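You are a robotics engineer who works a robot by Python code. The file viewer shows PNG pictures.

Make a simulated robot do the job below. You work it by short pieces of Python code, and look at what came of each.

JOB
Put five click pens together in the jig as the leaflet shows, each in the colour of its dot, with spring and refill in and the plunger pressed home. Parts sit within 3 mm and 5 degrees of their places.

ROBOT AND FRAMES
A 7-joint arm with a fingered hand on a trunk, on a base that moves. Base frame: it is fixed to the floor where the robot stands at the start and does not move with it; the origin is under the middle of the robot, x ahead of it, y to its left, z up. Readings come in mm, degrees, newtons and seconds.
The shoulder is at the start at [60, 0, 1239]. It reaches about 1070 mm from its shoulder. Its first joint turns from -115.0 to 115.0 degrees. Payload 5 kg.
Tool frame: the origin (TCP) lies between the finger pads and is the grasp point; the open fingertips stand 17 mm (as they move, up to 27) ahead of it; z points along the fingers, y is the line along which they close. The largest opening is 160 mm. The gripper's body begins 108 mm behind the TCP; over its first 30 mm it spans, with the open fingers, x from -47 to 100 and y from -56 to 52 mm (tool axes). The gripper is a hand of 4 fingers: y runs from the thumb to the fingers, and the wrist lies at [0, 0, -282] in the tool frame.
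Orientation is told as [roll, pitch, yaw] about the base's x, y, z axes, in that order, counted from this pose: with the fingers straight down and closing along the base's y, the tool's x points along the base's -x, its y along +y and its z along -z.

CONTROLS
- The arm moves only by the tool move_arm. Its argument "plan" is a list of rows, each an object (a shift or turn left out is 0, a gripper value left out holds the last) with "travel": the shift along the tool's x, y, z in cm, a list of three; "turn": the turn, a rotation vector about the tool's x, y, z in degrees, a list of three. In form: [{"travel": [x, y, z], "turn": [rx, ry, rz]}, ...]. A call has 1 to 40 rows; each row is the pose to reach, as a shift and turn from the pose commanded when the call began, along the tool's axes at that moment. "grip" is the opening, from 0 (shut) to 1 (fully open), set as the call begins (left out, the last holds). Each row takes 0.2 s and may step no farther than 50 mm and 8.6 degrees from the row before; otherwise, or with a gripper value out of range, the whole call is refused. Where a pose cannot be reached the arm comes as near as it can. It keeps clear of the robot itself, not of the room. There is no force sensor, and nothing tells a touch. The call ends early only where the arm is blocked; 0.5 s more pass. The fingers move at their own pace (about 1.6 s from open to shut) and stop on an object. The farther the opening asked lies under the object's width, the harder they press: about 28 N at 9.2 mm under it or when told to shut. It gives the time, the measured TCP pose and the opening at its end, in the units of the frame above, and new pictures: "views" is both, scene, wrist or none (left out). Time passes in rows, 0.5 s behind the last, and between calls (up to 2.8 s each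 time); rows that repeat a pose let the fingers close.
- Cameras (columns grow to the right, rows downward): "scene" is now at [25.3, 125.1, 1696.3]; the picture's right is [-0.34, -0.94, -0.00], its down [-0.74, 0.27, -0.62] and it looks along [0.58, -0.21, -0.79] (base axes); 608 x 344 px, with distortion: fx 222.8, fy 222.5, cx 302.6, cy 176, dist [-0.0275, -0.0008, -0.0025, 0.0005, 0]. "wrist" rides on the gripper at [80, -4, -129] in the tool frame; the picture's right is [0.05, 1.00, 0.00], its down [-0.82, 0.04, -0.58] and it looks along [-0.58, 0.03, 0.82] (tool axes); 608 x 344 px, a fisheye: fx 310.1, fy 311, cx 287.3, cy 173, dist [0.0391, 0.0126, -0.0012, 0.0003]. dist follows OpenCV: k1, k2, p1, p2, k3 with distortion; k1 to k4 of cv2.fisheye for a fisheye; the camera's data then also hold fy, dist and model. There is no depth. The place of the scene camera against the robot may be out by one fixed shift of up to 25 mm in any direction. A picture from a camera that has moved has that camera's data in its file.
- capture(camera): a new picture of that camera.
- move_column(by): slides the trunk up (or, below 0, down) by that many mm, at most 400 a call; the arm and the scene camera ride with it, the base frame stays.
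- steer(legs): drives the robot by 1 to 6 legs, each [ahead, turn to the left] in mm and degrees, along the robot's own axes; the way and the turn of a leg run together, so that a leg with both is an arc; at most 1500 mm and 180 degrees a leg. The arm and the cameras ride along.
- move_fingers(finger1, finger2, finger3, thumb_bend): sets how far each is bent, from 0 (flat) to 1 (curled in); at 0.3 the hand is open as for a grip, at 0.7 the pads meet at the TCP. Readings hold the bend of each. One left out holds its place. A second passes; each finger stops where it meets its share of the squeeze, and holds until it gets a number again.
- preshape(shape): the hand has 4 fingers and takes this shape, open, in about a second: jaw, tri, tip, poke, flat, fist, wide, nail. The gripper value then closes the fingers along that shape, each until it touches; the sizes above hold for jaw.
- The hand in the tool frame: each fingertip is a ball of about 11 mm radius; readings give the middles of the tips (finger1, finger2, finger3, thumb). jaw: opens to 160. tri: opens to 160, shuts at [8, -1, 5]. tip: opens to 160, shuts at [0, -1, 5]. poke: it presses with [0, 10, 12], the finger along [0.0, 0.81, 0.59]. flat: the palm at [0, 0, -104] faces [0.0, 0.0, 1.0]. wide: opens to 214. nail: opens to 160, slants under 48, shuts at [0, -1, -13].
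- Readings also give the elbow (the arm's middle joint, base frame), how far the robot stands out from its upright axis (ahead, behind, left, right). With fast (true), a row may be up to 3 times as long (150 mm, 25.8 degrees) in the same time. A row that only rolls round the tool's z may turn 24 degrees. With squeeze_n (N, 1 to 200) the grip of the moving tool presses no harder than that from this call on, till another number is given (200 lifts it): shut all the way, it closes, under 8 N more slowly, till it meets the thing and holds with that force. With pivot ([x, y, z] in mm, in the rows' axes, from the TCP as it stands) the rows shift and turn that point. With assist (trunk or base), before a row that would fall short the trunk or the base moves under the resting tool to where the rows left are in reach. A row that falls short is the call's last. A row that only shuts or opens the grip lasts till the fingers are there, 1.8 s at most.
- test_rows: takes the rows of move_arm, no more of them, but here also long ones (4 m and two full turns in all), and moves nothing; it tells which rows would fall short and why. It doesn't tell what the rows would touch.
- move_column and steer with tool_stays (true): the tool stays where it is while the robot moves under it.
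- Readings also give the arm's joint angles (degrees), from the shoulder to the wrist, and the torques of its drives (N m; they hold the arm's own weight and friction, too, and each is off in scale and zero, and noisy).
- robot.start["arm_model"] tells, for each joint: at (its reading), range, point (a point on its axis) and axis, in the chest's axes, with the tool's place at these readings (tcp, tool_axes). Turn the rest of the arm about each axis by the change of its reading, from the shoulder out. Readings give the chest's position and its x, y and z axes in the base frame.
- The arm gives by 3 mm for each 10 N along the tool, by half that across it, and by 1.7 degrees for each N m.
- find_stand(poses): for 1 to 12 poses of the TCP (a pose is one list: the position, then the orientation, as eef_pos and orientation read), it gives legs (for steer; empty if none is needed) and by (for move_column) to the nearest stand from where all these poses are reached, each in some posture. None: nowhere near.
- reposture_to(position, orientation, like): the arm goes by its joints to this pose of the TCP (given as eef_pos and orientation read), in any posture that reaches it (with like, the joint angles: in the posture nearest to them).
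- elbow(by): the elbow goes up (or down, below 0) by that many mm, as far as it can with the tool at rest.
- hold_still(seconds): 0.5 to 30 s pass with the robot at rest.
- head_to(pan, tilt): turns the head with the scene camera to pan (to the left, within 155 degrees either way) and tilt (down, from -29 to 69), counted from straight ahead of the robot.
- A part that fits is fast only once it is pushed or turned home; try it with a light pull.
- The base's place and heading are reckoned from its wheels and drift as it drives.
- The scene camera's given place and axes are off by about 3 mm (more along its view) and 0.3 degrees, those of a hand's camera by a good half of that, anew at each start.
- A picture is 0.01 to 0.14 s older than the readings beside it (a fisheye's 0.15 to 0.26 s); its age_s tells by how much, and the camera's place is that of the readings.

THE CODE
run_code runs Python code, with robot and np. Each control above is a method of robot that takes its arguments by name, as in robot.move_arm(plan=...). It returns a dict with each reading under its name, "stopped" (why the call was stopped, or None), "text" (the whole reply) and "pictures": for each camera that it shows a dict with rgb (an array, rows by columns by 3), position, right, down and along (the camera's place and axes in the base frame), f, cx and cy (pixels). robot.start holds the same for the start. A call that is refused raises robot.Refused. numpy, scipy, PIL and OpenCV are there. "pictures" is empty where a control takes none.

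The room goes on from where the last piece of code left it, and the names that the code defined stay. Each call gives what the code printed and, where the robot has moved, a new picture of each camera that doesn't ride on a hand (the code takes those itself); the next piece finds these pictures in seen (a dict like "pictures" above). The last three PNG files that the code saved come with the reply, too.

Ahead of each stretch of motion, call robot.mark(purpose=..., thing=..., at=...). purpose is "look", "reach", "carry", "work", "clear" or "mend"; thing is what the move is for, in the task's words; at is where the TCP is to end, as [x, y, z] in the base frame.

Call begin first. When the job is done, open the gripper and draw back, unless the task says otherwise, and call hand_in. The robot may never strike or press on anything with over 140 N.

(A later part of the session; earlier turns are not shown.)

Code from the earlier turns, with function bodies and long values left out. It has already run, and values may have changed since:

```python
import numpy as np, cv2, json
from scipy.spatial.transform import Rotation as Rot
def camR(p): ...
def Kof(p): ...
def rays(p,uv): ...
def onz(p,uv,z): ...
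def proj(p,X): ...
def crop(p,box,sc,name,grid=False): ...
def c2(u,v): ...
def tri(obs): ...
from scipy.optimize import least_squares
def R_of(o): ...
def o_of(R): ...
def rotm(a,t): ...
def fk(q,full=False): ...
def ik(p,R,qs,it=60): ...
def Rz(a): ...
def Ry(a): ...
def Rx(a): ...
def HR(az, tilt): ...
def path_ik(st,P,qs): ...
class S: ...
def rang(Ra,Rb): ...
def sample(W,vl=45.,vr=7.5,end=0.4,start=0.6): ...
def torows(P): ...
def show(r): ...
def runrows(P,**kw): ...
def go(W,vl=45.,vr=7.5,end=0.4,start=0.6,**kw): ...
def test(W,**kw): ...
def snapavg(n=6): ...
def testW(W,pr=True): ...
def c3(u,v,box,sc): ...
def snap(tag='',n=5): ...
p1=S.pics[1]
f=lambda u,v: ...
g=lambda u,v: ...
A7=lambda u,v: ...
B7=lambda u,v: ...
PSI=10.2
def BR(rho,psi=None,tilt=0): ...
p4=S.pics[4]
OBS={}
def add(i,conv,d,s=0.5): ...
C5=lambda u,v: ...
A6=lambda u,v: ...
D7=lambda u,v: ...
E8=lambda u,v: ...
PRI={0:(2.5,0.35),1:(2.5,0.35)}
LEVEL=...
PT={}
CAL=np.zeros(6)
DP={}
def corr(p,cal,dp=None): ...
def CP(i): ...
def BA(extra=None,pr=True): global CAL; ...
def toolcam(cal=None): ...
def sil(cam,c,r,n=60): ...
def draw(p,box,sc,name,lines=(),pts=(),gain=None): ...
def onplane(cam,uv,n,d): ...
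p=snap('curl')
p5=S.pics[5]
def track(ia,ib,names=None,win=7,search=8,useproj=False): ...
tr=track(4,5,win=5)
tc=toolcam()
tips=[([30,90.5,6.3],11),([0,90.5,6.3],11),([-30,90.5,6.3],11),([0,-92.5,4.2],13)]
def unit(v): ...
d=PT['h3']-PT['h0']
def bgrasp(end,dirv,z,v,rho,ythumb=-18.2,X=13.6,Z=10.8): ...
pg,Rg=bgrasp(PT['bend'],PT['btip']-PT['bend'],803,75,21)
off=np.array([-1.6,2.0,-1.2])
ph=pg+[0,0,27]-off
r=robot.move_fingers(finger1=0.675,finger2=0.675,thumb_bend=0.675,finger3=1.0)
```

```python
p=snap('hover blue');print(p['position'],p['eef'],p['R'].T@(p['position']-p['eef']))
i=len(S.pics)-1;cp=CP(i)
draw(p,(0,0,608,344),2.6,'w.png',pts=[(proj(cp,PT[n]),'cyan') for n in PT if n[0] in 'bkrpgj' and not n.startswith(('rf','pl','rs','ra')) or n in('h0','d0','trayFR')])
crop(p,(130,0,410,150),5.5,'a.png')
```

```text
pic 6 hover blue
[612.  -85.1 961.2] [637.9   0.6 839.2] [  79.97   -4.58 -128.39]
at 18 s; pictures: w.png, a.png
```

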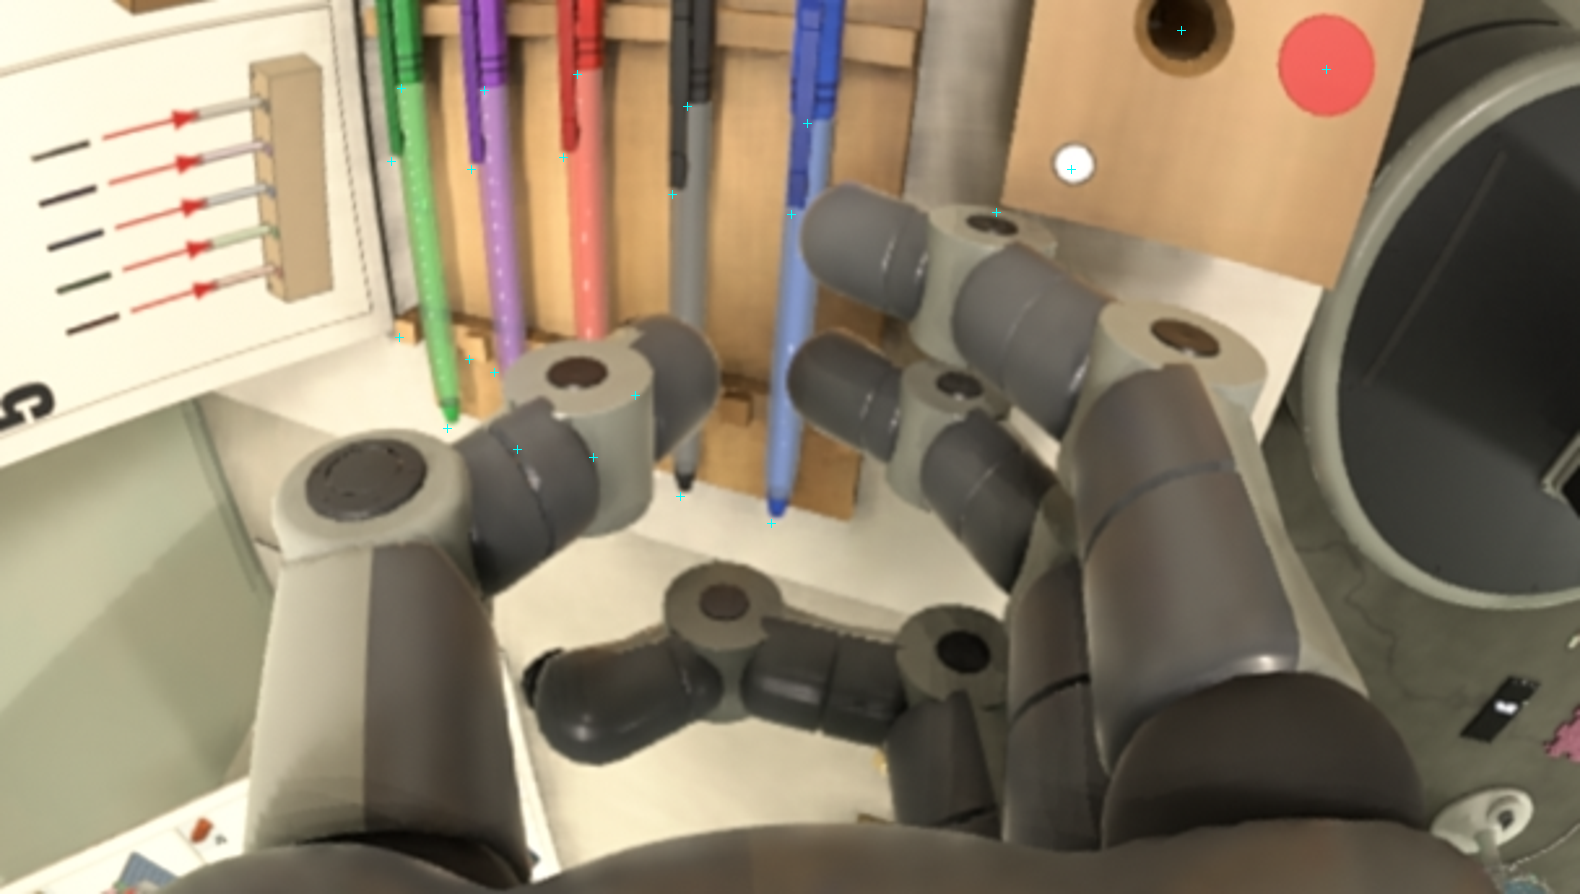

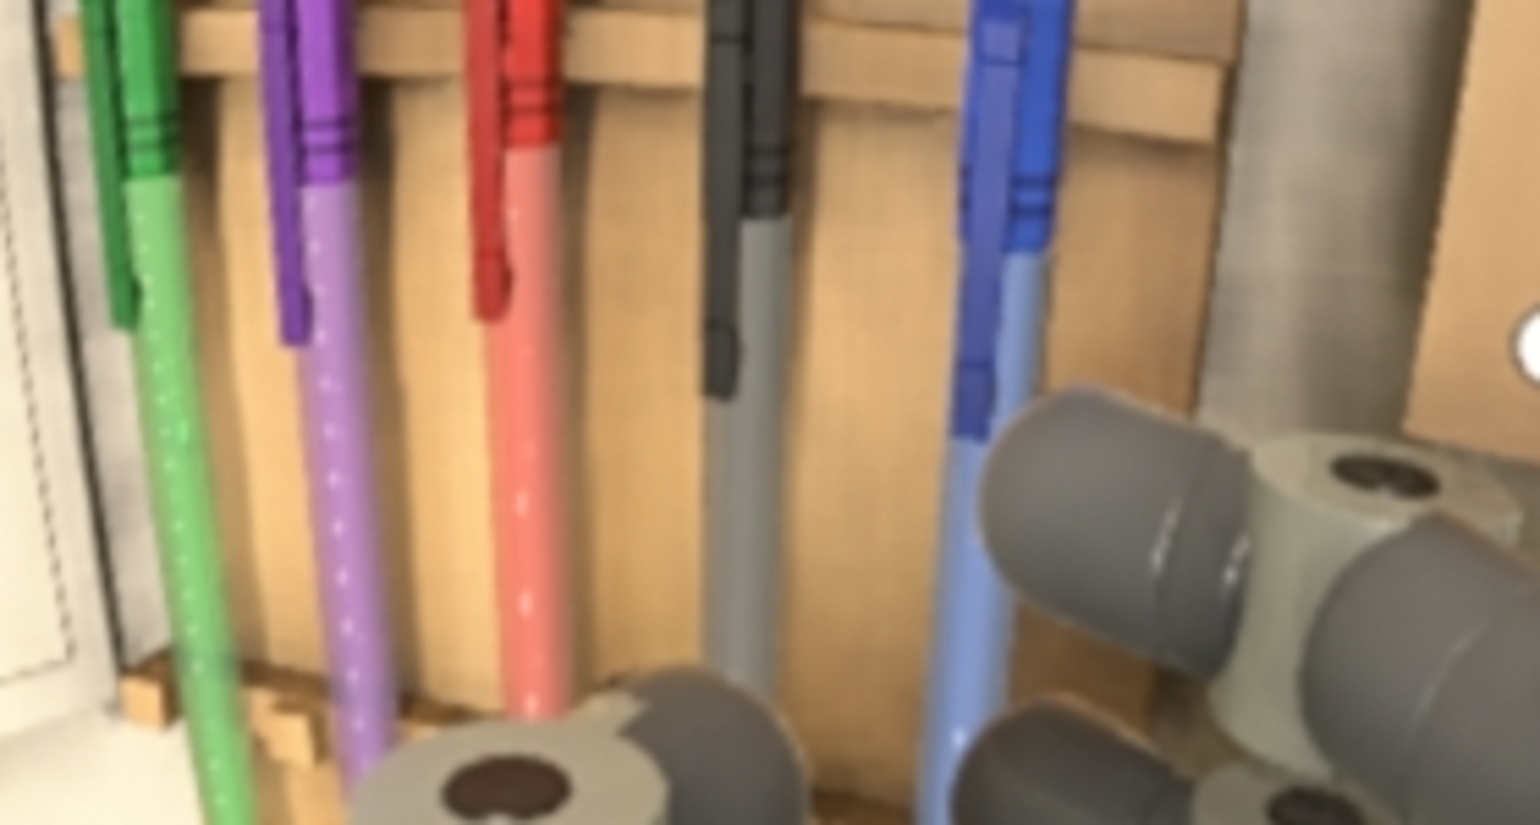

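```python
p6=S.pics[6]
F55=lambda u,v:c3(u,v,(130,0),5.5)
add(6,F55,{'gclip':(124,330),'pclip':(295,347),'rclip':(488,322),'kclip':(719,402),'bclip':(969,441),'gcol':(149,176),'pcol':(322,183),'rcol':(522,147),'kcol':(750,218),'bcol':(1004,252),'post0':(146,704),'leafBL':(120,705)},0.5)
add(6,f,{'gtip':(452,421),'ktip':(685,490),'btip':(777,516),'jscrewL':(1074,163),'d0':(1326,65),'h0':(1184,27),'trayFL':(851,519),'jigFL':(1329,288)},0.5)
add(5,f,{'jigFL':(1221,212),'ktip':(729,406),'btip':(804,426),'h0':(1105,32),'bend':(847,3)},0.5)
add(4,E8,{'jigFL':(808,684)},0.4)
add(3,A6,{'trayFL':(80,1076)},0.6)
LEVEL[0].append('jigFL');LEVEL[5].append('trayFL')
for k in list(OBS):
    if k[1].endswith('col') and k[0]==1: OBS[k]=(*OBS[k][:2],1.2)
BA()
print(np.linalg.norm(PT['gcol']-PT['bcol'])/4,np.linalg.norm(PT['h3']-PT['h0'])/3,np.linalg.norm(PT['rf4b']-PT['rf0b'])/4)
for n in ['bend','bcol','bclip','btip','kcol','ktip','trayFR','trayFL','trayBR','h0','jigBL','jigFL','post0','post3']:print(n,PT[n].round(1),S.sd[n].round(1))
crop(p6,(380,0,550,120),8,'a.png');crop(p6,(230,130,350,210),11,'b.png')
```

```text
cal [-1.63  1.18 -1.66 -0.01 -0.04 -0.05] [1.13 0.91 1.89 0.14 0.14 0.18]
0 dp [-2.39, -2.74, 0.98, 0.16, 0.0, -0.51] rms 0.22 []
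1 dp [1.06, -0.67, 2.26, 0.02, -0.33, -0.09] rms 0.25 []
3 dp [-0.23, 0.09, -0.12, -0.04, 0.01, 0.09] rms 0.28 []
4 dp [1.1, -1.12, -1.25, -0.19, -0.23, 0.22] rms 0.16 []
5 dp [0.17, -0.21, -0.46, -0.01, 0.04, -0.03] rms 0.25 []
6 dp [0.06, 0.38, 0.48, 0.04, 0.0, -0.01] rms 0.33 [('leafBL', [0.1, -1.7])]
27.94702180700605 46.632219603082554 36.691196013221735
bend [657.5 -68.7 794.4] [1.4 1.2 3.7]
bcol [652.1 -41.4 796.4] [1.4 1.3 3.5]
bclip [649.1 -22.7 802. ] [1.3 1.4 3.3]
btip [633.2  65.9 796. ] [1.3 2.5 3.6]
kcol [679.5 -36.8 796.4] [1.5 1.3 3.5]
ktip [660.8  70.5 796. ] [1.4 2.5 3.6]
trayFR [640.4 -79.5 782.3] [1.5 1.5 4.7]
trayFL [613.6  68.2 782.3] [1.4 3.5 4.7]
trayBR [787.6 -52.2 782.3] [2.9 1.6 4.7]
h0 [593.4 -85.1 833.3] [1.4 1.2 3.2]
jigBL [609.4 -47.8 833.2] [1.3 1.3 3.2]
jigFL [553.9 -58.2 833.2] [1.7 1.3 3.2]
post0 [763.3  58.4 795.2] [2.3 2.5 3.7]
post3 [680.7  45.6 792.9] [1.6 2.6 4.3]
at 18 s; pictures: a.png, b.png
```

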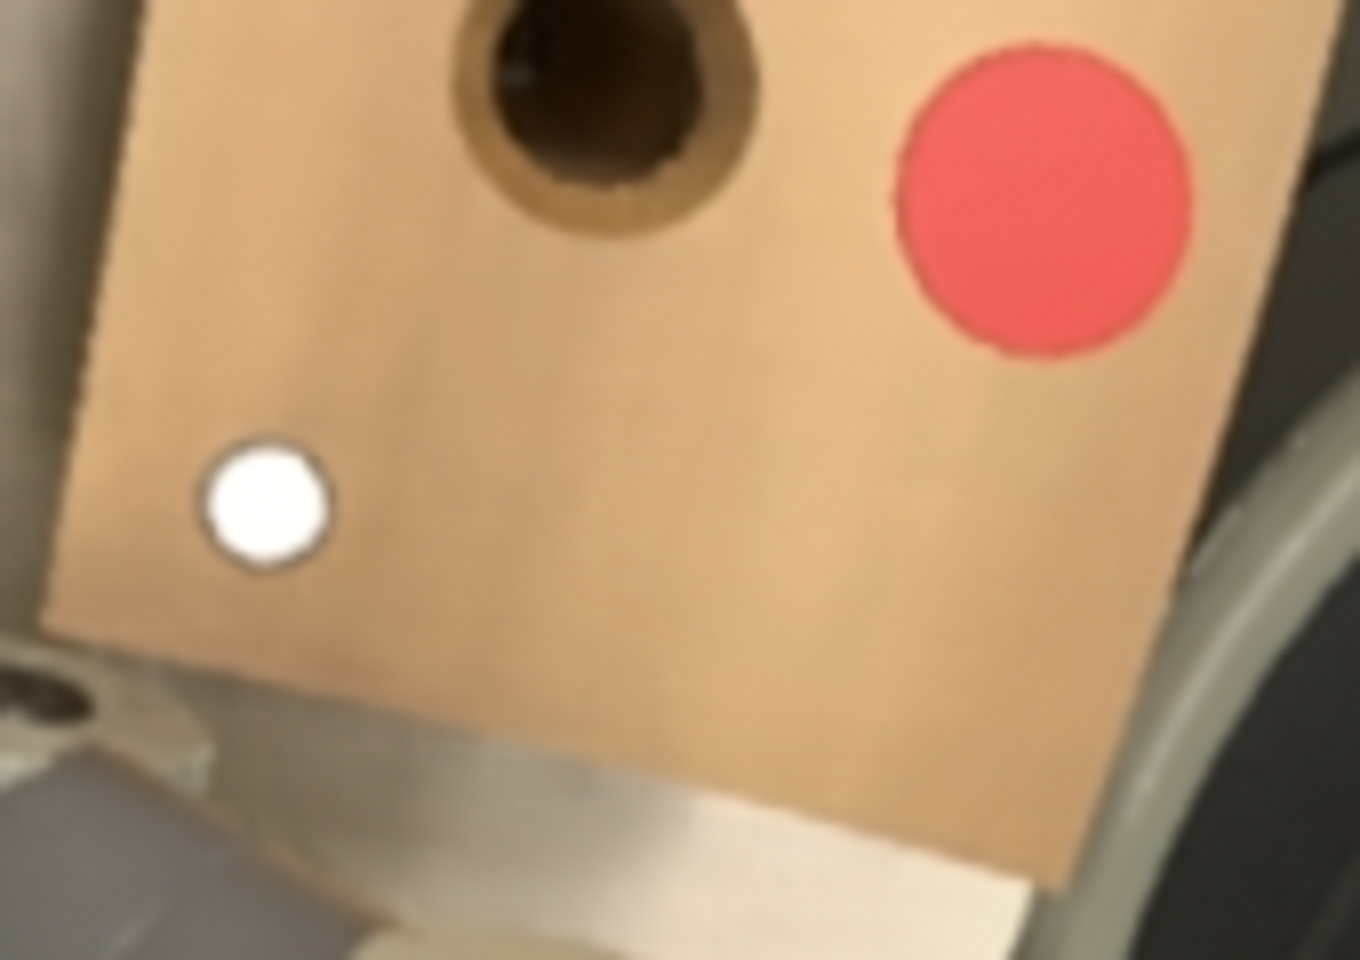

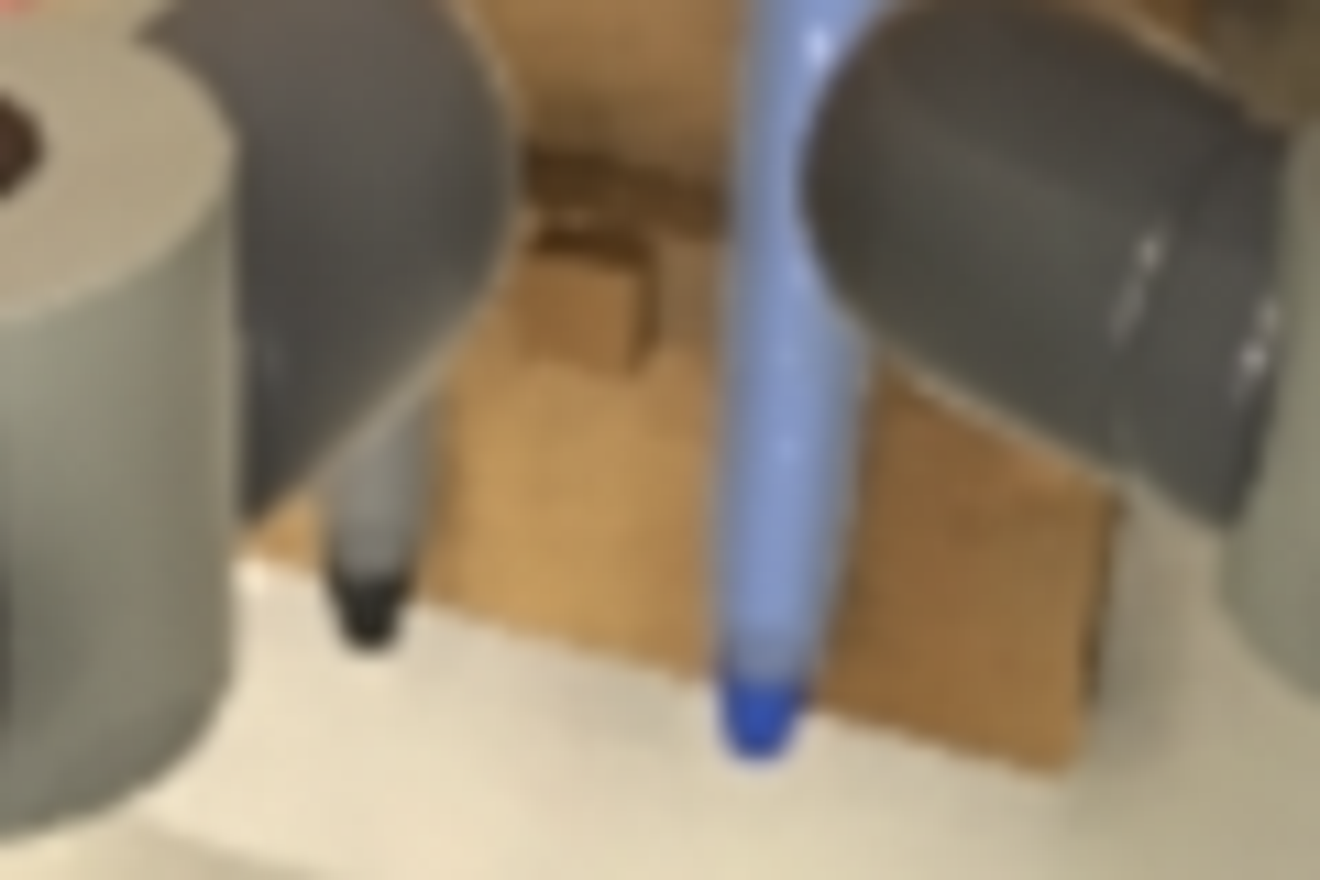

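```python
from scipy.ndimage import map_coordinates, gaussian_filter1d
def samp(img,uv):
    uv=np.asarray(uv);return np.stack([map_coordinates(img[...,c].astype(float),[uv[...,1],uv[...,0]],order=3,mode='nearest') for c in range(3)],-1)
def circ(i,name,r,cam=None,dr=1.6,C=None,put=True,s=0.15,arc=None):
    cam=cam or CP(i);C=np.array(PT[name] if C is None else C,float);img=S.pics[i]['rgb']
    for it in range(3):
        t=np.linspace(0,2*np.pi,48,endpoint=False) if arc is None else np.radians(np.linspace(*arc,48))
        rr=np.linspace(r-dr,r+dr,33)
        X=C+np.stack([np.outer(np.cos(t),rr),np.outer(np.sin(t),rr),np.zeros((48,33))],-1)
        uv=proj(cam,X).reshape(48,33,2);v=samp(img,uv)
        gr=np.linalg.norm(np.gradient(gaussian_filter1d(v,1.5,axis=1),axis=1),axis=2)
        k=gr[:,1:-1].argmax(1)+1;ok=(k>1)&(k<31)&(uv[np.arange(48),k,1]>1)&(uv[np.arange(48),k,0]>1)&(uv[np.arange(48),k,0]<606)
        E=X[np.arange(48),k][ok,:2]
        so=least_squares(lambda x:np.linalg.norm(E-x[:2],axis=1)-x[2],[C[0],C[1],r],loss='cauchy',f_scale=0.15)
        C[:2]=so.x[:2];r=so.x[2]
    u=proj(cam,C)[0]
    if put: OBS[(i,name)]=(u[0],u[1],s)
    return C,round(r,2),int((np.abs(so.fun)<0.3).sum())
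for i in (1,4,5,6):
    for n,r in [('d0',7),('h0',6.8),('jscrewL',3)]+([(a+str(k),7) for a in 'dh' for k in (1,2,3)] if i==1 else []):
        C0=onz(CP(i),[OBS[(i,n)][:2]],PT[n][2])[0]
        print(i,n,*circ(i,n,r,C=C0,dr=1.2))
def rod_edges(i,A,Bq,r,ts,cam=None,half=2.5,chroma=True):
    cam=cam or CP(i);img=S.pics[i]['rgb'];A=np.array(A);d=unit(Bq-A);out=[]
    for t in ts:
        c=A+d*t;n=unit(np.cross(d,c-cam['position']));ss=np.linspace(-r-half,r+half,121)
        uv=proj(cam,c+np.outer(ss,n))
        if uv[:,1].min()<1: continue
        v=samp(img,uv)
        if chroma: v=v/(v.sum(1,keepdims=True)+10)*300
        gr=np.linalg.norm(np.gradient(gaussian_filter1d(v,2,axis=0),axis=0),axis=1)
        L=np.where(np.abs(ss+r)<half)[0];Rr=np.where(np.abs(ss-r)<half)[0]
        a=ss[L[gr[L].argmax()]];b=ss[Rr[gr[Rr].argmax()]]
        out.append((t,(a+b)/2,(b-a)/2,*proj(cam,c+n*(a+b)/2)[0]))
    return np.array(out)
for i,c,ts in [(6,'b',np.arange(98,116,3)),(6,'k',np.arange(50,76,4)),(6,'g',np.arange(55,95,6)),(6,'p',np.arange(55,95,6)),(5,'g',np.arange(55,95,6)),(5,'p',np.arange(55,95,6)),(5,'k',np.arange(55,95,6))]:
    A=PT[c+'end'].copy();A[2]=PT[c+'tip'][2];e=rod_edges(i,A,PT[c+'tip'],4.2,ts);print(i,c,e[:,1].round(2),e[:,2].round(2))
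```

```text
1 d0 [571.33 -88.75 833.27] 7.51 45
1 h0 [593.32 -84.74 833.27] 7.35 45
1 jscrewL [601.18 -59.08 833.91] 2.79 45
1 d1 [ 579.59 -134.7   833.26] 7.54 45
1 d2 [ 587.86 -180.77  833.26] 7.49 48
1 d3 [ 596.17 -226.79  833.26] 7.51 48
1 h1 [ 601.6  -130.79  833.26] 7.31 45
1 h2 [ 608.9  -176.91  833.26] 6.4 23
1 h3 [ 617.63 -223.22  833.26] 6.7 27
4 d0 [571.42 -88.94 833.27] 7.6 48
4 h0 [593.42 -85.03 833.27] 7.47 48
4 jscrewL [601.15 -59.04 833.91] 2.84 46
5 d0 [571.16 -89.09 833.27] 7.6 48
5 h0 [593.26 -85.17 833.27] 7.48 39
5 jscrewL [601.   -59.09 833.91] 2.96 48
6 d0 [571.11 -89.06 833.27] 7.65 48
6 h0 [593.29 -85.11 833.27] 7.53 31
6 jscrewL [601.08 -59.02 833.91] 2.89 48
6 b [-1.51 -1.12 -0.5   0.33  0.22  0.5 ] [3.29 3.57 4.08 4.69 4.47 4.52]
6 k [0.73 0.67 0.73 0.78 0.84 0.84 0.84] [3.96 3.91 3.96 4.13 4.08 4.3  4.41]
6 g [0.73 0.67 0.61 0.5  0.67 0.56 0.56] [4.08 4.24 4.19 4.19 4.13 4.13 4.13]
6 p [1.17 0.89 1.06 1.06 0.95 0.89 0.84] [4.3  4.24 4.19 4.41 4.3  4.47 4.41]
5 g [0.67 0.56 0.56 0.56 0.61 0.5  0.61] [4.02 3.91 4.02 4.02 3.96 4.08 4.08]
5 p [1.17 0.95 0.84 1.   0.73 1.01 1.  ] [4.52 4.19 4.3  4.24 4.19 4.36 4.58]
5 k [1.   0.61 0.73 0.89 0.73 0.95 0.73] [3.8  3.85 4.08 4.13 3.85 3.96 4.63]
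at 18 s; pictures: none, as the robot has not moved
```

```python
for k in list(OBS):
    if k[1].endswith('col'): del OBS[k]
    elif k[1].endswith('end'): OBS[k]=(*OBS[k][:2],1.2)
    elif k[1]=='leafBL': OBS[k]=(*OBS[k][:2],1.5)
for n in ('h2','h3'): OBS[(1,n)]=(*C5(*{'h2':(818,284),'h3':(1090,240)}[n]),0.6)
LOBS={}
def addrod(i,c,ts,tol=0.45):
    e=rod_edges(i,PT[c+'end'],PT[c+'tip'],4.2,ts)
    if len(e)==0: return
    e=e[np.abs(e[:,2]-4.2)<tol]
    if len(e): e=e[np.abs(e[:,1]-np.median(e[:,1]))<0.4];LOBS[(i,c+'end',c+'tip')]=e[:,3:5]
    print(i,c,len(e),e[:,1].round(1))
def BA(extra=None,pr=True,only=None):
    global CAL
    names=sorted({n for _,n in OBS});ids=sorted({i for i,_ in OBS})
    for n in names:
        if n not in PT:
            ob=[(CP(i),OBS[(i,n)][:2]) for i in ids if (i,n) in OBS]
            PT[n]=tri(ob)[0] if len(ob)>1 else onz(ob[0][0],[ob[0][1]],840)[0]
    x0=np.r_[CAL,np.concatenate([DP.get(i,np.zeros(6)) for i in ids]),np.concatenate([PT[n] for n in names])]
    ix={n:k for k,n in enumerate(names)}
    per={i:([ix[n] for (j,n) in OBS if j==i],np.array([v for (j,n),v in OBS.items() if j==i])) for i in ids}
    lin={i:[(ix[a],ix[b],rays(S.pics[i],uv)@camR(S.pics[i])) for (j,a,b),uv in LOBS.items() if j==i and len(uv)] for i in ids}
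    cache={}
    def res(x,det=False):
        cal=x[:6];dp=x[6:6+6*len(ids)].reshape(-1,6);X=x[6+6*len(ids):].reshape(-1,3)
        r=[(cal-CAL0)/CALS];D={}
        for k,i in enumerate(ids):
            a,b=PRI.get(i,(0.6,0.1));r.append(dp[k]/np.array([a,a,a,b,b,b]))
            key=(i,cal.tobytes(),dp[k].tobytes())
            if key not in cache: cache[key]=corr(S.pics[i],cal,dp[k])
            cam=cache[key]
            e=proj(cam,X[per[i][0]])-per[i][1][:,:2];D[i]=e
            r.append((e/per[i][1][:,2:3]).ravel())
            for a,b,dc in lin[i]:
                n=np.cross(X[a]-cam['position'],X[b]-cam['position']);n/=np.linalg.norm(n)
                r.append(dc@(camR(cam).T@n)*310/(0.2*np.sqrt(len(dc))))
        for L in LEVEL:
            z=X[[ix[n] for n in L if n in ix],2]
            if len(z)>1:r.append((z-z.mean())/0.2)
        r.append((X[:,2]-840)/300)
        if extra: r.append(np.ravel(extra({n:X[k] for n,k in ix.items()},cal)))
        return D if det else np.concatenate(r)
    s=least_squares(res,x0,loss='soft_l1',f_scale=2.0,max_nfev=25);x=s.x
    cov=np.sqrt(np.diag(np.linalg.inv(s.jac.T@s.jac)))
    CAL=x[:6]
    for k,i in enumerate(ids):DP[i]=x[6+6*k:12+6*k]
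    for n,k in ix.items():PT[n]=x[6+6*len(ids)+3*k:][:3]
    S.sd={n:cov[6+6*len(ids)+3*k:][:3] for n,k in ix.items()}
    if pr:
        print('cal',CAL.round(2),cov[:6].round(2))
        for i,e in res(x,True).items():
            if only is None or i in only: print(i,'dp',np.round(DP[i],2).tolist(),'rms',np.sqrt((e**2).mean()).round(2),[(names[k],ee.round(1).tolist()) for k,ee in zip(per[i][0],e) if np.abs(ee).max()>1.3])
CAL0=np.array([-1.4,0.6,-2.5,0,0,0]);CALS=np.array([0.7,0.7,1.2,.2,.2,.2])   # from the fingertip overlay
for c in 'bkrpg':
    addrod(1,c,np.arange(55,100,5) if c in 'gp' else (np.arange(52,70,4) if c=='r' else []))
    for i in (4,5): addrod(i,c,np.arange(54,100,5) if c!='b' else np.arange(92,102,3))
addrod(6,'b',np.arange(107,118,2));addrod(6,'k',np.arange(52,76,4))
for c in 'gpr':addrod(6,c,np.arange(54,92,5))
for c in 'bkr':addrod(3,c,np.arange(100,116,3))
addrod(3,'g',np.arange(85,116,5))
ext=lambda P,cal:[(P[c+'end'][2]-P[c+'tip'][2]-0.4)/0.5 for c in 'bkrpg']
BA(ext)
def utab(n,o='bend'):
    d=PT[n]-PT[o];return (Rz(-PSI)@d).round(1)
PSI=10.3
print(utab('gend')[0]/4,np.linalg.norm(PT['d3']-PT['d0'])/3,np.linalg.norm(PT['rf4b']-PT['rf0b'])/4)
for n in ['bend','bclip','btip','kend','ktip','rend','rtip','trayFR','trayFL','trayBR','h0','jigBL','jigFL','post0','post3']:print(n,PT[n].round(1),S.sd[n].round(1),utab(n))
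```

```text
4 b 0 []
5 b 1 [-0.4]
4 k 8 [0.7 0.4 0.5 0.4 0.5 0.5 0.2 0.4]
5 k 8 [0.7 0.4 0.5 0.5 0.5 0.5 0.8 0.3]
1 r 3 [ 0.2  0.3 -0.1]
4 r 10 [-0.3 -0.4 -0.6 -0.6 -0.4 -0.3  0.1  0.1 -0.3 -0.3]
5 r 8 [ 0.1 -0.3  0.1  0.2  0.1 -0.1  0.1  0.1]
1 p 8 [0.4 0.6 0.4 0.7 0.5 0.6 0.5 0.3]
4 p 9 [0.6 0.6 0.7 0.4 0.5 0.5 0.6 0.5 0.6]
5 p 8 [0.6 0.5 0.2 0.6 0.5 0.3 0.4 0.7]
1 g 8 [ 0.2  0.   0.1  0.2  0.2  0.3  0.3 -0.2]
4 g 9 [ 0.  -0.   0.1 -0.1 -0.1  0.1  0.1  0.1  0.2]
5 g 9 [ 0.1 -0.1 -0.1 -0.1  0.1  0.1  0.3  0.2  0.2]
6 b 5 [0.3 0.3 0.4 0.3 0.3]
6 k 6 [0.3 0.3 0.2 0.4 0.4 0.6]
6 g 8 [ 0.   0.1 -0.1  0.1  0.1  0.2  0.2  0.4]
6 p 8 [0.4 0.4 0.5 0.4 0.5 0.5 0.4 0.4]
6 r 7 [-0.1 -0.3 -0.2 -0.3 -0.  -0.1 -0.2]
3 b 6 [-0.1 -0.1 -0.2 -0.3 -0.2 -0.3]
3 k 2 [ 0.1 -0.3]
3 r 4 [-0.3 -0.1 -0.3 -0.2]
3 g 4 [ 0.1 -0.1  0.3  0.3]
cal [-1.47  1.07 -2.44 -0.08  0.   -0.06] [0.6  0.59 1.03 0.13 0.12 0.17]
0 dp [-1.85, -2.6, 0.81, 0.2, -0.03, -0.43] rms 0.28 []
1 dp [0.91, -0.74, 2.21, 0.02, -0.28, -0.1] rms 0.27 []
3 dp [-0.33, -0.18, 0.03, -0.03, 0.01, 0.11] rms 0.36 [('kend', [-0.2, 1.4])]
4 dp [1.17, -1.06, -1.15, -0.22, -0.16, 0.2] rms 0.18 []
5 dp [0.24, -0.02, -0.67, -0.02, 0.05, -0.0] rms 0.32 []
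6 dp [0.07, 0.46, 0.5, 0.05, 0.01, -0.04] rms 0.38 [('leafBL', [0.3, -1.8])]
28.05 46.53277370792532 36.46558278476941
bend [657.1 -69.2 796.3] [1.  1.  2.8] [0. 0. 0.]
bclip [648.7 -23.1 802.5] [0.8 1.2 2.8] [ 0.  46.9  6.3]
btip [632.6  66.1 795.9] [0.8 2.1 2.8] [  0.2 137.5  -0.4]
kend [684.3 -65.5 796.2] [1.  1.  2.8] [27.4 -1.2 -0. ]
ktip [660.3  70.7 795.9] [0.8 2.1 2.8] [ 28.2 137.   -0.4]
rend [713.5 -65.4 796.3] [1.3 1.  2.8] [56.2 -6.4  0. ]
rtip [689.2  70.4 795.9] [1.  2.1 2.8] [ 56.6 131.6  -0.4]
trayFR [639.9 -80.2 784.1] [1.  1.2 4.2] [-18.8  -7.7 -12.2]
trayFL [613.1  66.9 784.1] [0.9 3.3 4.2] [-18.9 141.8 -12.2]
trayBR [786.5 -52.9 784.1] [2.6 1.4 4.2] [130.2  -7.1 -12.2]
h0 [593.2 -85.5 835.3] [0.9 0.8 2.4] [-65.8  -4.6  39.1]
jigBL [609.1 -48.5 835.3] [0.8 1.  2.4] [-43.5  29.   39. ]
jigFL [554.1 -58.9 835.3] [1.2 1.  2.4] [-99.5  28.6  39. ]
post0 [762.7  58.  795.8] [2.  2.2 3.3] [126.7 106.3  -0.5]
post3 [680.2  45.2 793.5] [1.2 2.5 3.9] [ 43.2 108.4  -2.8]
at 18 s; pictures: none, as the robot has not moved
```

```python
def truepose(i):
    cp=CP(i);tc=toolcam();R=camR(cp)@camR(tc).T
    return cp['position']-R@tc['position'],R
def cmdfor(p,R,i):
    pt,Rt=truepose(i);pc,Rc=S.pics[i]['cmd']
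    return np.array(p)-(pt-pc),(Rc@Rt.T)@R
print(truepose(6)[0],o_of(truepose(6)[1]),S.pics[6]['eef'])
pg,Rg=bgrasp(PT['bend'],PT['btip']-PT['bend'],796.3,75,14.5,ythumb=-18.9,X=13.5,Z=10.8);print(pg)
pc,Rc=cmdfor(pg,Rg,6)
robot.mark(purpose='reach',thing='blue barrel',at=pg.round().tolist())
r=go([(pc+[0,0,13],Rc),(pc,Rc)],vl=10,vr=3,end=0.25,squeeze_n=8)
print(r['fingertips'],r['joint torques'])
r=robot.hold_still(seconds=0.5);S.last=r;show(r);print(r['fingertips'],r['joint torques'])
p=snap('at blue');print(truepose(7)[0],pg)
i=len(S.pics)-1;cp=CP(i)
draw(p,(130,0,450,260),4.5,'w.png',pts=[(proj(cp,PT[n]),'cyan') for n in PT if n[0] in 'bkrpgj' and not n.startswith(('rf','pl','rs','ra')) or n in('h0','d0','trayFR')])
```

```text
[638.66   1.66 839.21] [-20.47  -0.05 100.08] [637.9   0.6 839.2]
[638.04   3.55 806.24]
t 19.8 stop None pos [636.5, 3.6, 805.9] ori [-14.9, -0.1, 100.5] w 31.5 q [2.9, 54.0, 2.2, 106.2, 13.9, 6.4, 150.8] chest 1238.8
   err [-3.8  0.2 -0.3] [0.12 0.16 0.09]
[[30.4, 15.5, 6.1], [0.2, 15.3, 5.8], [-30.0, -25.1, -52.7], [-0.3, -18.9, 3.8]] [-0.12, -23.53, 0.82, -6.8, 0.08, -0.53, 0.14]
t 20.3 stop None pos [636.8, 3.7, 805.4] ori [-14.9, 0.0, 100.5] w 31.6 q [2.9, 54.0, 2.1, 106.2, 13.9, 6.3, 150.9] chest 1238.7
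   err [-3.5  0.3 -0.8] [0.02 0.14 0.09]
[[30.4, 15.5, 6.1], [0.2, 15.3, 5.8], [-30.0, -25.1, -52.7], [-0.3, -18.9, 3.8]] [1.35, -23.67, 0.96, -5.46, -0.09, -0.32, 0.1]
pic 7 at blue
[637.75   3.83 806.35] [638.04   3.55 806.24]
at 20 s; pictures: scene, w.png
```

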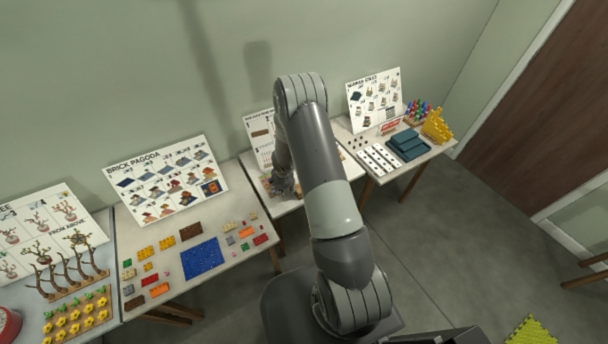

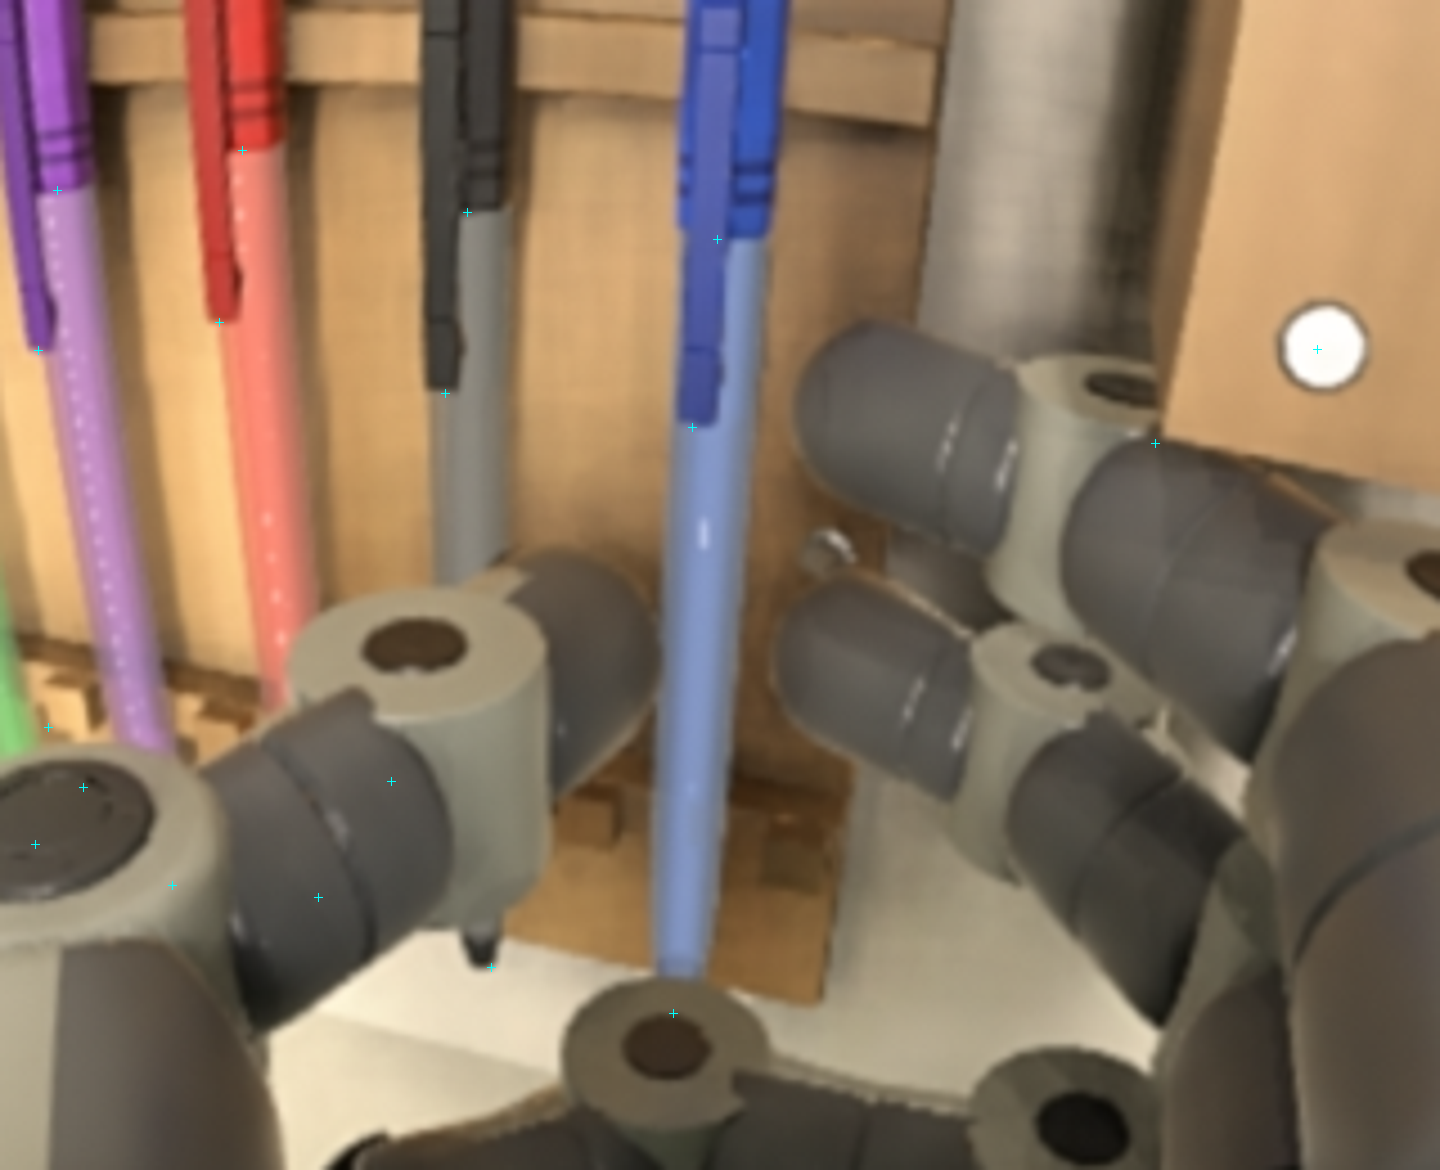

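```python
G45=lambda u,v:c3(u,v,(130,0),4.5)
add(7,G45,{'pclip':(40,350),'rclip':(223,321),'post3':(583,827),'trayFL':(821,1003)},0.5)
C0=onz(CP(7),[G45(1324,346)],PT['jscrewL'][2])[0];print(circ(7,'jscrewL',2.9,C=C0,dr=0.8))
crop(S.pics[7],(0,0,608,344),2.6,'w.png')
for c in 'gpr':addrod(7,c,np.arange(54,84,4))
BA(ext,only=[5,6,7])
print(utab('gend')[0]/4,PT['bend'],S.sd['bend'],utab('trayFL'))
for c,ts in (('b',np.arange(52,118,5)),('k',np.arange(52,66,3))):
    e=rod_edges(7,PT[c+'end'],PT[c+'tip'],4.2,ts,half=3);print(c,e[:,1].round(1),e[:,2].round(1))
pt,Rt=truepose(7)
for nm,t in (('thumb',[0,-18.9,3.8]),('f2',[0,15.8,6.1])): print(nm,Rz(-PSI)@(pt+Rt@t-PT['bend']))
```

```text
(array([600.4 , -59.83, 834.7 ]), np.float64(2.86), 48)
7 g 8 [0.3 0.3 0.3 0.3 0.6 0.4 0.3 0.4]
7 p 8 [0.4 0.3 0.4 0.5 0.4 0.4 0.3 0.3]
7 r 8 [0.3 0.3 0.5 0.4 0.4 0.2 0.4 0.6]
cal [-1.52  1.18 -2.56 -0.09 -0.02 -0.05] [0.58 0.59 1.01 0.13 0.12 0.17]
5 dp [0.05, -0.13, -0.66, -0.01, 0.06, 0.04] rms 0.37 []
6 dp [-0.09, 0.38, 0.49, 0.04, -0.01, -0.02] rms 0.37 [('leafBL', [0.3, -1.7])]
7 dp [0.38, 0.18, 0.05, 0.0, 0.01, -0.09] rms 12.86 [('post3', [-39.7, -8.8])]
27.975 [656.81 -69.3  797.03] [0.9  0.94 2.03] [-18.7 142.5 -14.1]
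b [ 0.1  0.1 -0.1 -0.1  0.   0.2  0.2 -0.1 -0.1 -0.1 -0.1 -0.1  0.  -0.1] [4.5 4.6 4.6 4.9 4.8 4.7 4.6 4.9 5.2 5.1 5.1 5.  4.8 4.6]
k [-0.7 -0.8 -0.8 -1.  -0.9] [4.1 4.2 4.3 4.5 4.3]
thumb [13.97 75.51 10.56]
f2 [-18.97  75.46  -0.6 ]
at 20 s; pictures: w.png
```

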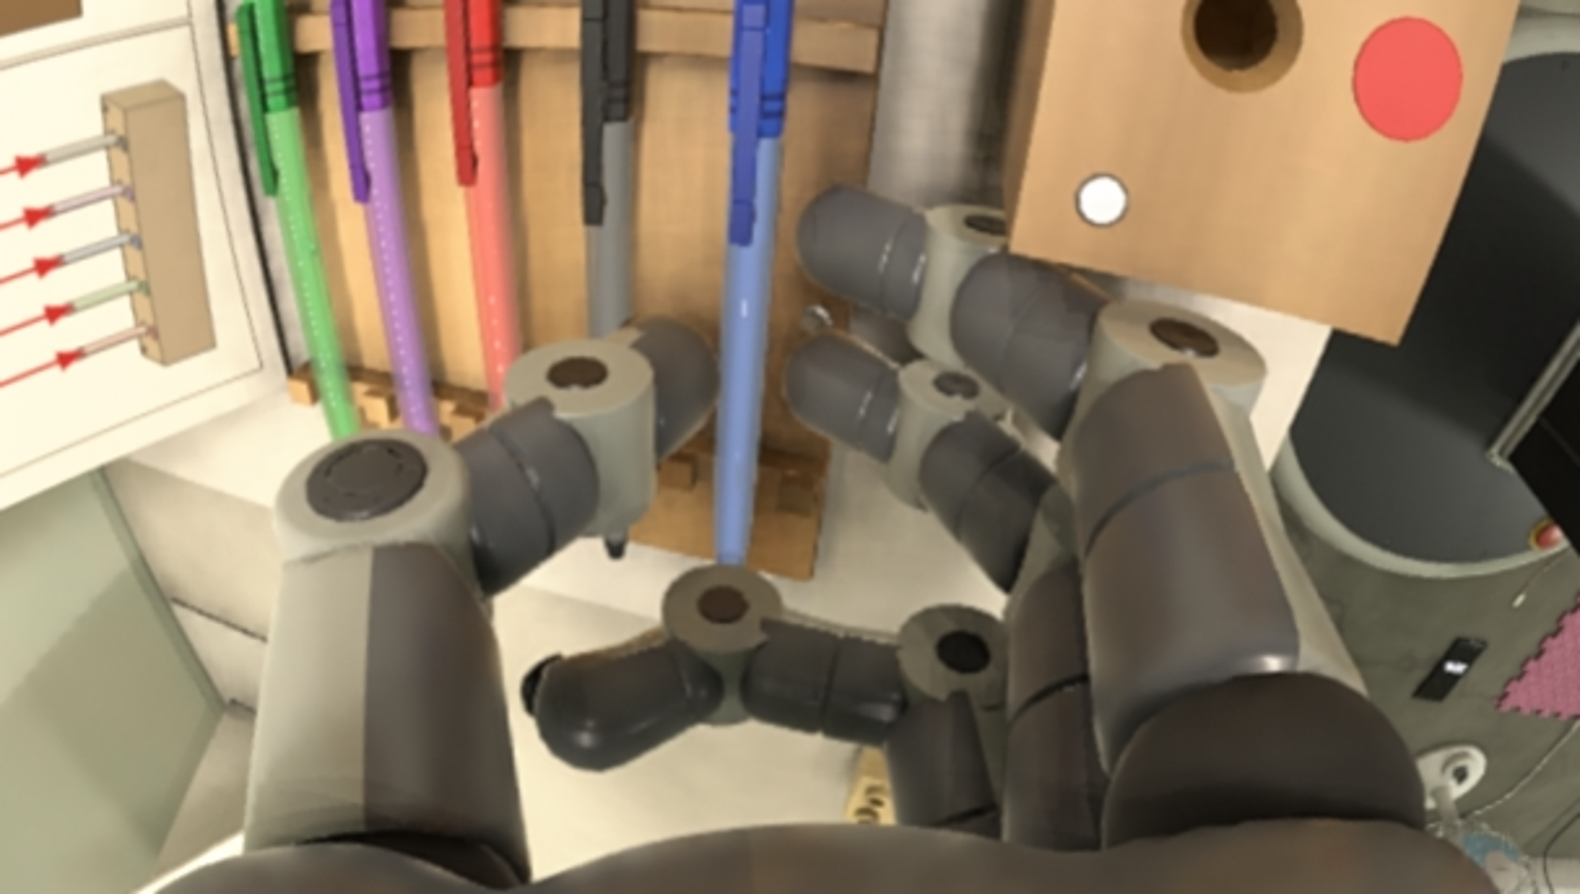

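```python
del OBS[(7,'post3')]
eu=Rz(PSI)@[1,0,0];ev=Rz(PSI)@[0,1,0];ez=np.array([0,0,1.])
def rd(r): S.last=r;show(r);print('   tips',r['fingertips'],r['bend'],'tq',r['joint torques']);return r
robot.mark(purpose='reach',thing='blue barrel',at=(pg+[0,0,-2.3]).round().tolist())
r=runrows([(S.p-0.8*eu-2.3*ez,S.R)])
r=rd(robot.move_fingers(finger1=0.69,finger2=0.72,thumb_bend=0.72))
p=snap('blue closed');draw(p,(130,0,450,260),4,'a.png')
```

```text
t 21.0 stop None pos [637.1, 4.9, 804.6] ori [-15.0, 0.0, 100.5] w 31.6 q [2.7, 54.1, 2.0, 106.2, 14.0, 6.2, 150.9] chest 1238.8
   err [-2.4  1.6  0.7] [0.04 0.04 0.09]
t 21.9 stop None pos [636.9, 4.9, 804.3] ori [-15.0, 0.0, 100.4] w 26.0 q [2.8, 54.1, 2.1, 106.3, 14.1, 6.0, 150.9] chest 1238.7
   err [-2.6  1.6  0.4] [ 0.04  0.04 -0.01]
   tips [[30.0, 13.1, 6.0], [-0.3, 12.8, 5.8], [-30.0, -25.1, -52.7], [-0.6, -13.6, 4.2]] [0.69, 0.69, 1.0, 0.69] tq [0.37, -23.14, 0.1, -4.15, 0.08, -0.19, 0.16]
pic 8 blue closed
at 22 s; pictures: scene, a.png
```

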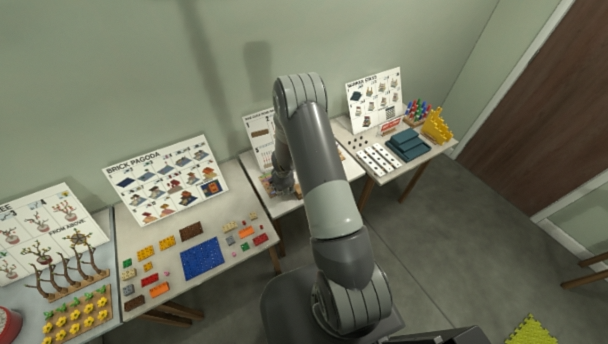

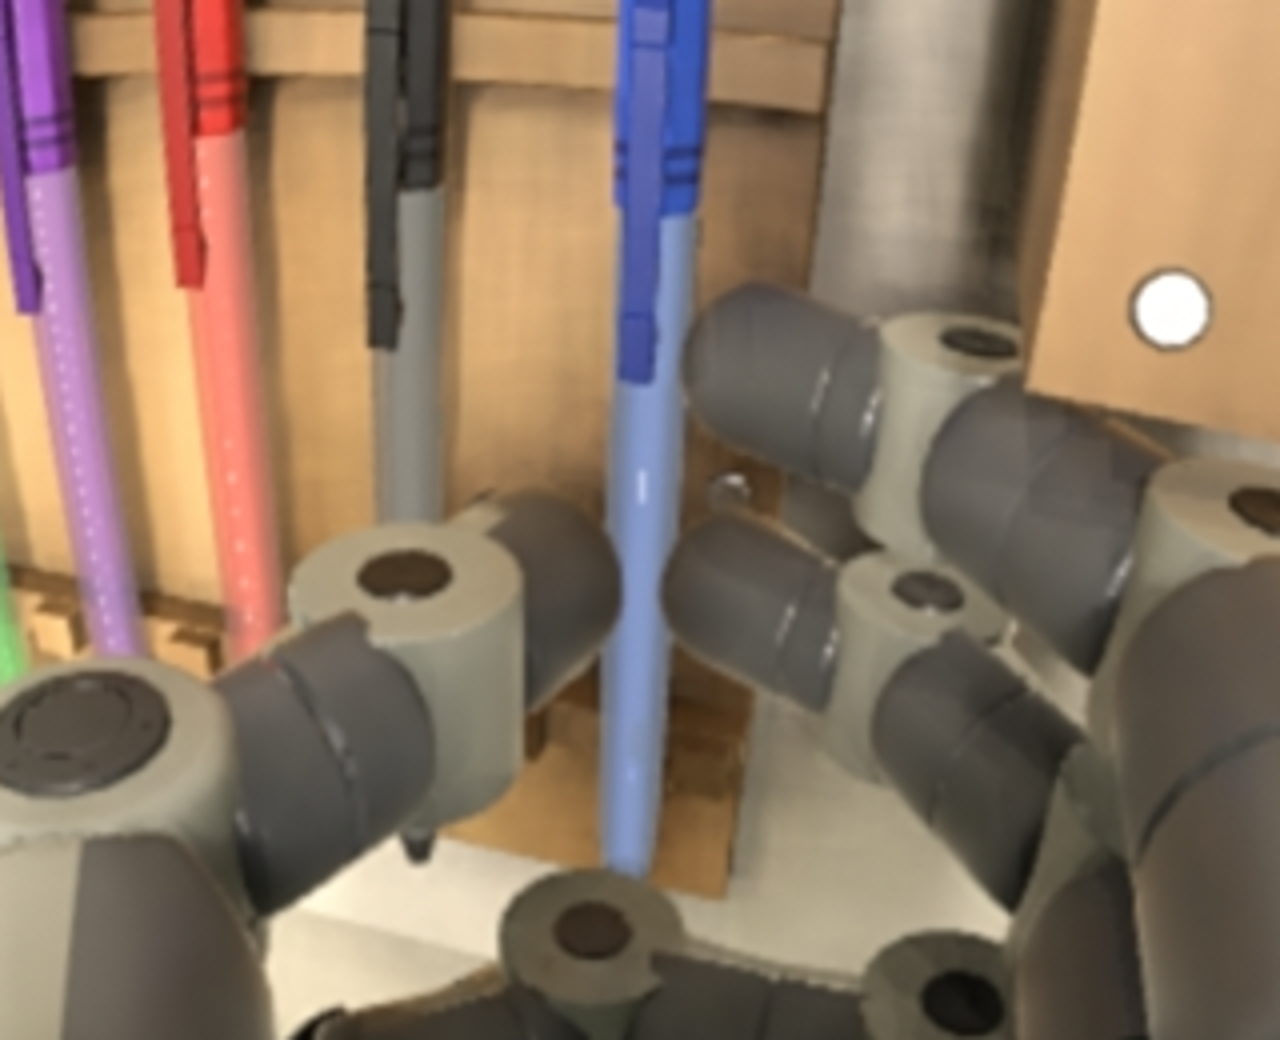

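```python
p=snap('blue closed rest');i=len(S.pics)-1
for j in (7,i):
    DP.setdefault(j,DP[7].copy())
    for n,r in [('d0',7.55),('h0',7.45),('jscrewL',2.9)]: print(j,n,*circ(j,n,r,dr=1.8 if n=='d0' else 1.1))
for c in 'gpr':addrod(i,c,np.arange(54,84,4))
tr=track(7,i,names=['pclip','rclip','trayFL'],win=4)
for n,(v,d) in tr.items(): OBS[(i,n)]=(float(v[0]),float(v[1]),0.5);print(n,d)
add(7,f,{'jigFL':(1398,345),'jigBL':(1009,251)},0.5)
BA(ext,only=[3,5,6,7,i])
print(utab('gend')[0]/4,PT['bend'],S.sd['bend'],utab('trayFL'),PT['h0'])
for j in (7,i):
    for c,ts in (('b',np.arange(52,118,8)),('k',np.arange(52,66,3))):
        e=rod_edges(j,PT[c+'end'],PT[c+'tip'],4.2,ts,half=3.5);print(c,e[:,1].round(1),e[:,2].round(1))
    pt,Rt=truepose(j);print(pt)
    for nm,t in (('thumb',S.pics[j]['tips'][3]),('f2',S.pics[j]['tips'][1])): print(nm,Rz(-PSI)@(pt+Rt@t-PT['bend']))
tc=toolcam()
draw(p,(220,60,400,230),8,'a.png',[(sil(tc,t,r),'cyan') for t,r in zip(p['tips'],(11,11,11,13))])
```

```text
pic 9 blue closed rest
7 d0 [571.39 -89.41 835.33] 7.57 48
7 h0 [593.26 -85.49 835.33] 7.46 30
7 jscrewL [600.61 -59.44 834.51] 2.88 48
9 d0 [571.1  -89.26 835.33] 7.66 48
9 h0 [593.24 -85.36 835.33] 7.55 30
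9 jscrewL [600.76 -59.03 834.51] 2.91 48
9 g 8 [-1.  -1.  -1.1 -0.9 -0.9 -0.9 -0.9 -0.9]
9 p 8 [-0.9 -0.8 -0.9 -1.1 -1.1 -0.9 -0.9 -1. ]
9 r 7 [-0.9 -1.1 -1.1 -0.9 -0.9 -1.  -1.2]
pclip [-1.86  0.8 ]
rclip [-2.01  0.67]
trayFL [-1.15  1.67]
cal [-1.51  1.11 -2.48 -0.06 -0.01 -0.09] [0.57 0.57 1.   0.12 0.11 0.17]
3 dp [-0.34, -0.18, 0.02, -0.04, 0.0, 0.13] rms 0.38 [('kend', [-0.2, 1.5])]
5 dp [0.19, -0.11, -0.7, -0.02, 0.05, -0.0] rms 0.34 []
6 dp [0.02, 0.37, 0.64, 0.04, -0.01, -0.02] rms 0.41 [('leafBL', [0.3, -1.8])]
7 dp [0.29, 0.14, 0.47, -0.01, 0.03, -0.06] rms 0.31 []
9 dp [-0.18, 0.02, -0.55, 0.02, -0.02, 0.03] rms 0.05 []
27.975 [656.99 -69.44 797.18] [0.87 0.92 1.87] [-18.9 142.1 -13.7] [593.31 -85.65 835.8 ]
b [0.3 0.2 0.1 0.1 0.2 0.2 0.1 0.1 0.2] [4.5 4.8 4.9 4.7 4.8 5.2 5.1 4.9 4.8]
k [-0.6 -0.7 -0.7 -1.  -0.8] [4.2 4.2 4.3 4.5 4.2]
[638.04   3.97 806.83]
thumb [13.71 75.96 10.84]
f2 [-18.82  75.4    0.1 ]
b [ 2.8  2.6  2.7  1.3 -0.   2.8  3.  -0.1 -0. ] [4.3 4.6 4.6 5.3 0.8 4.4 4.2 0.8 0.8]
k [-1.  -1.2 -1.2 -1.  -1. ] [4.  4.  4.2 4.4 4.5]
[637.58   3.86 805.64]
thumb [ 8.22 76.2   7.91]
f2 [-16.87  75.87  -0.44]
at 22 s; pictures: a.png
```

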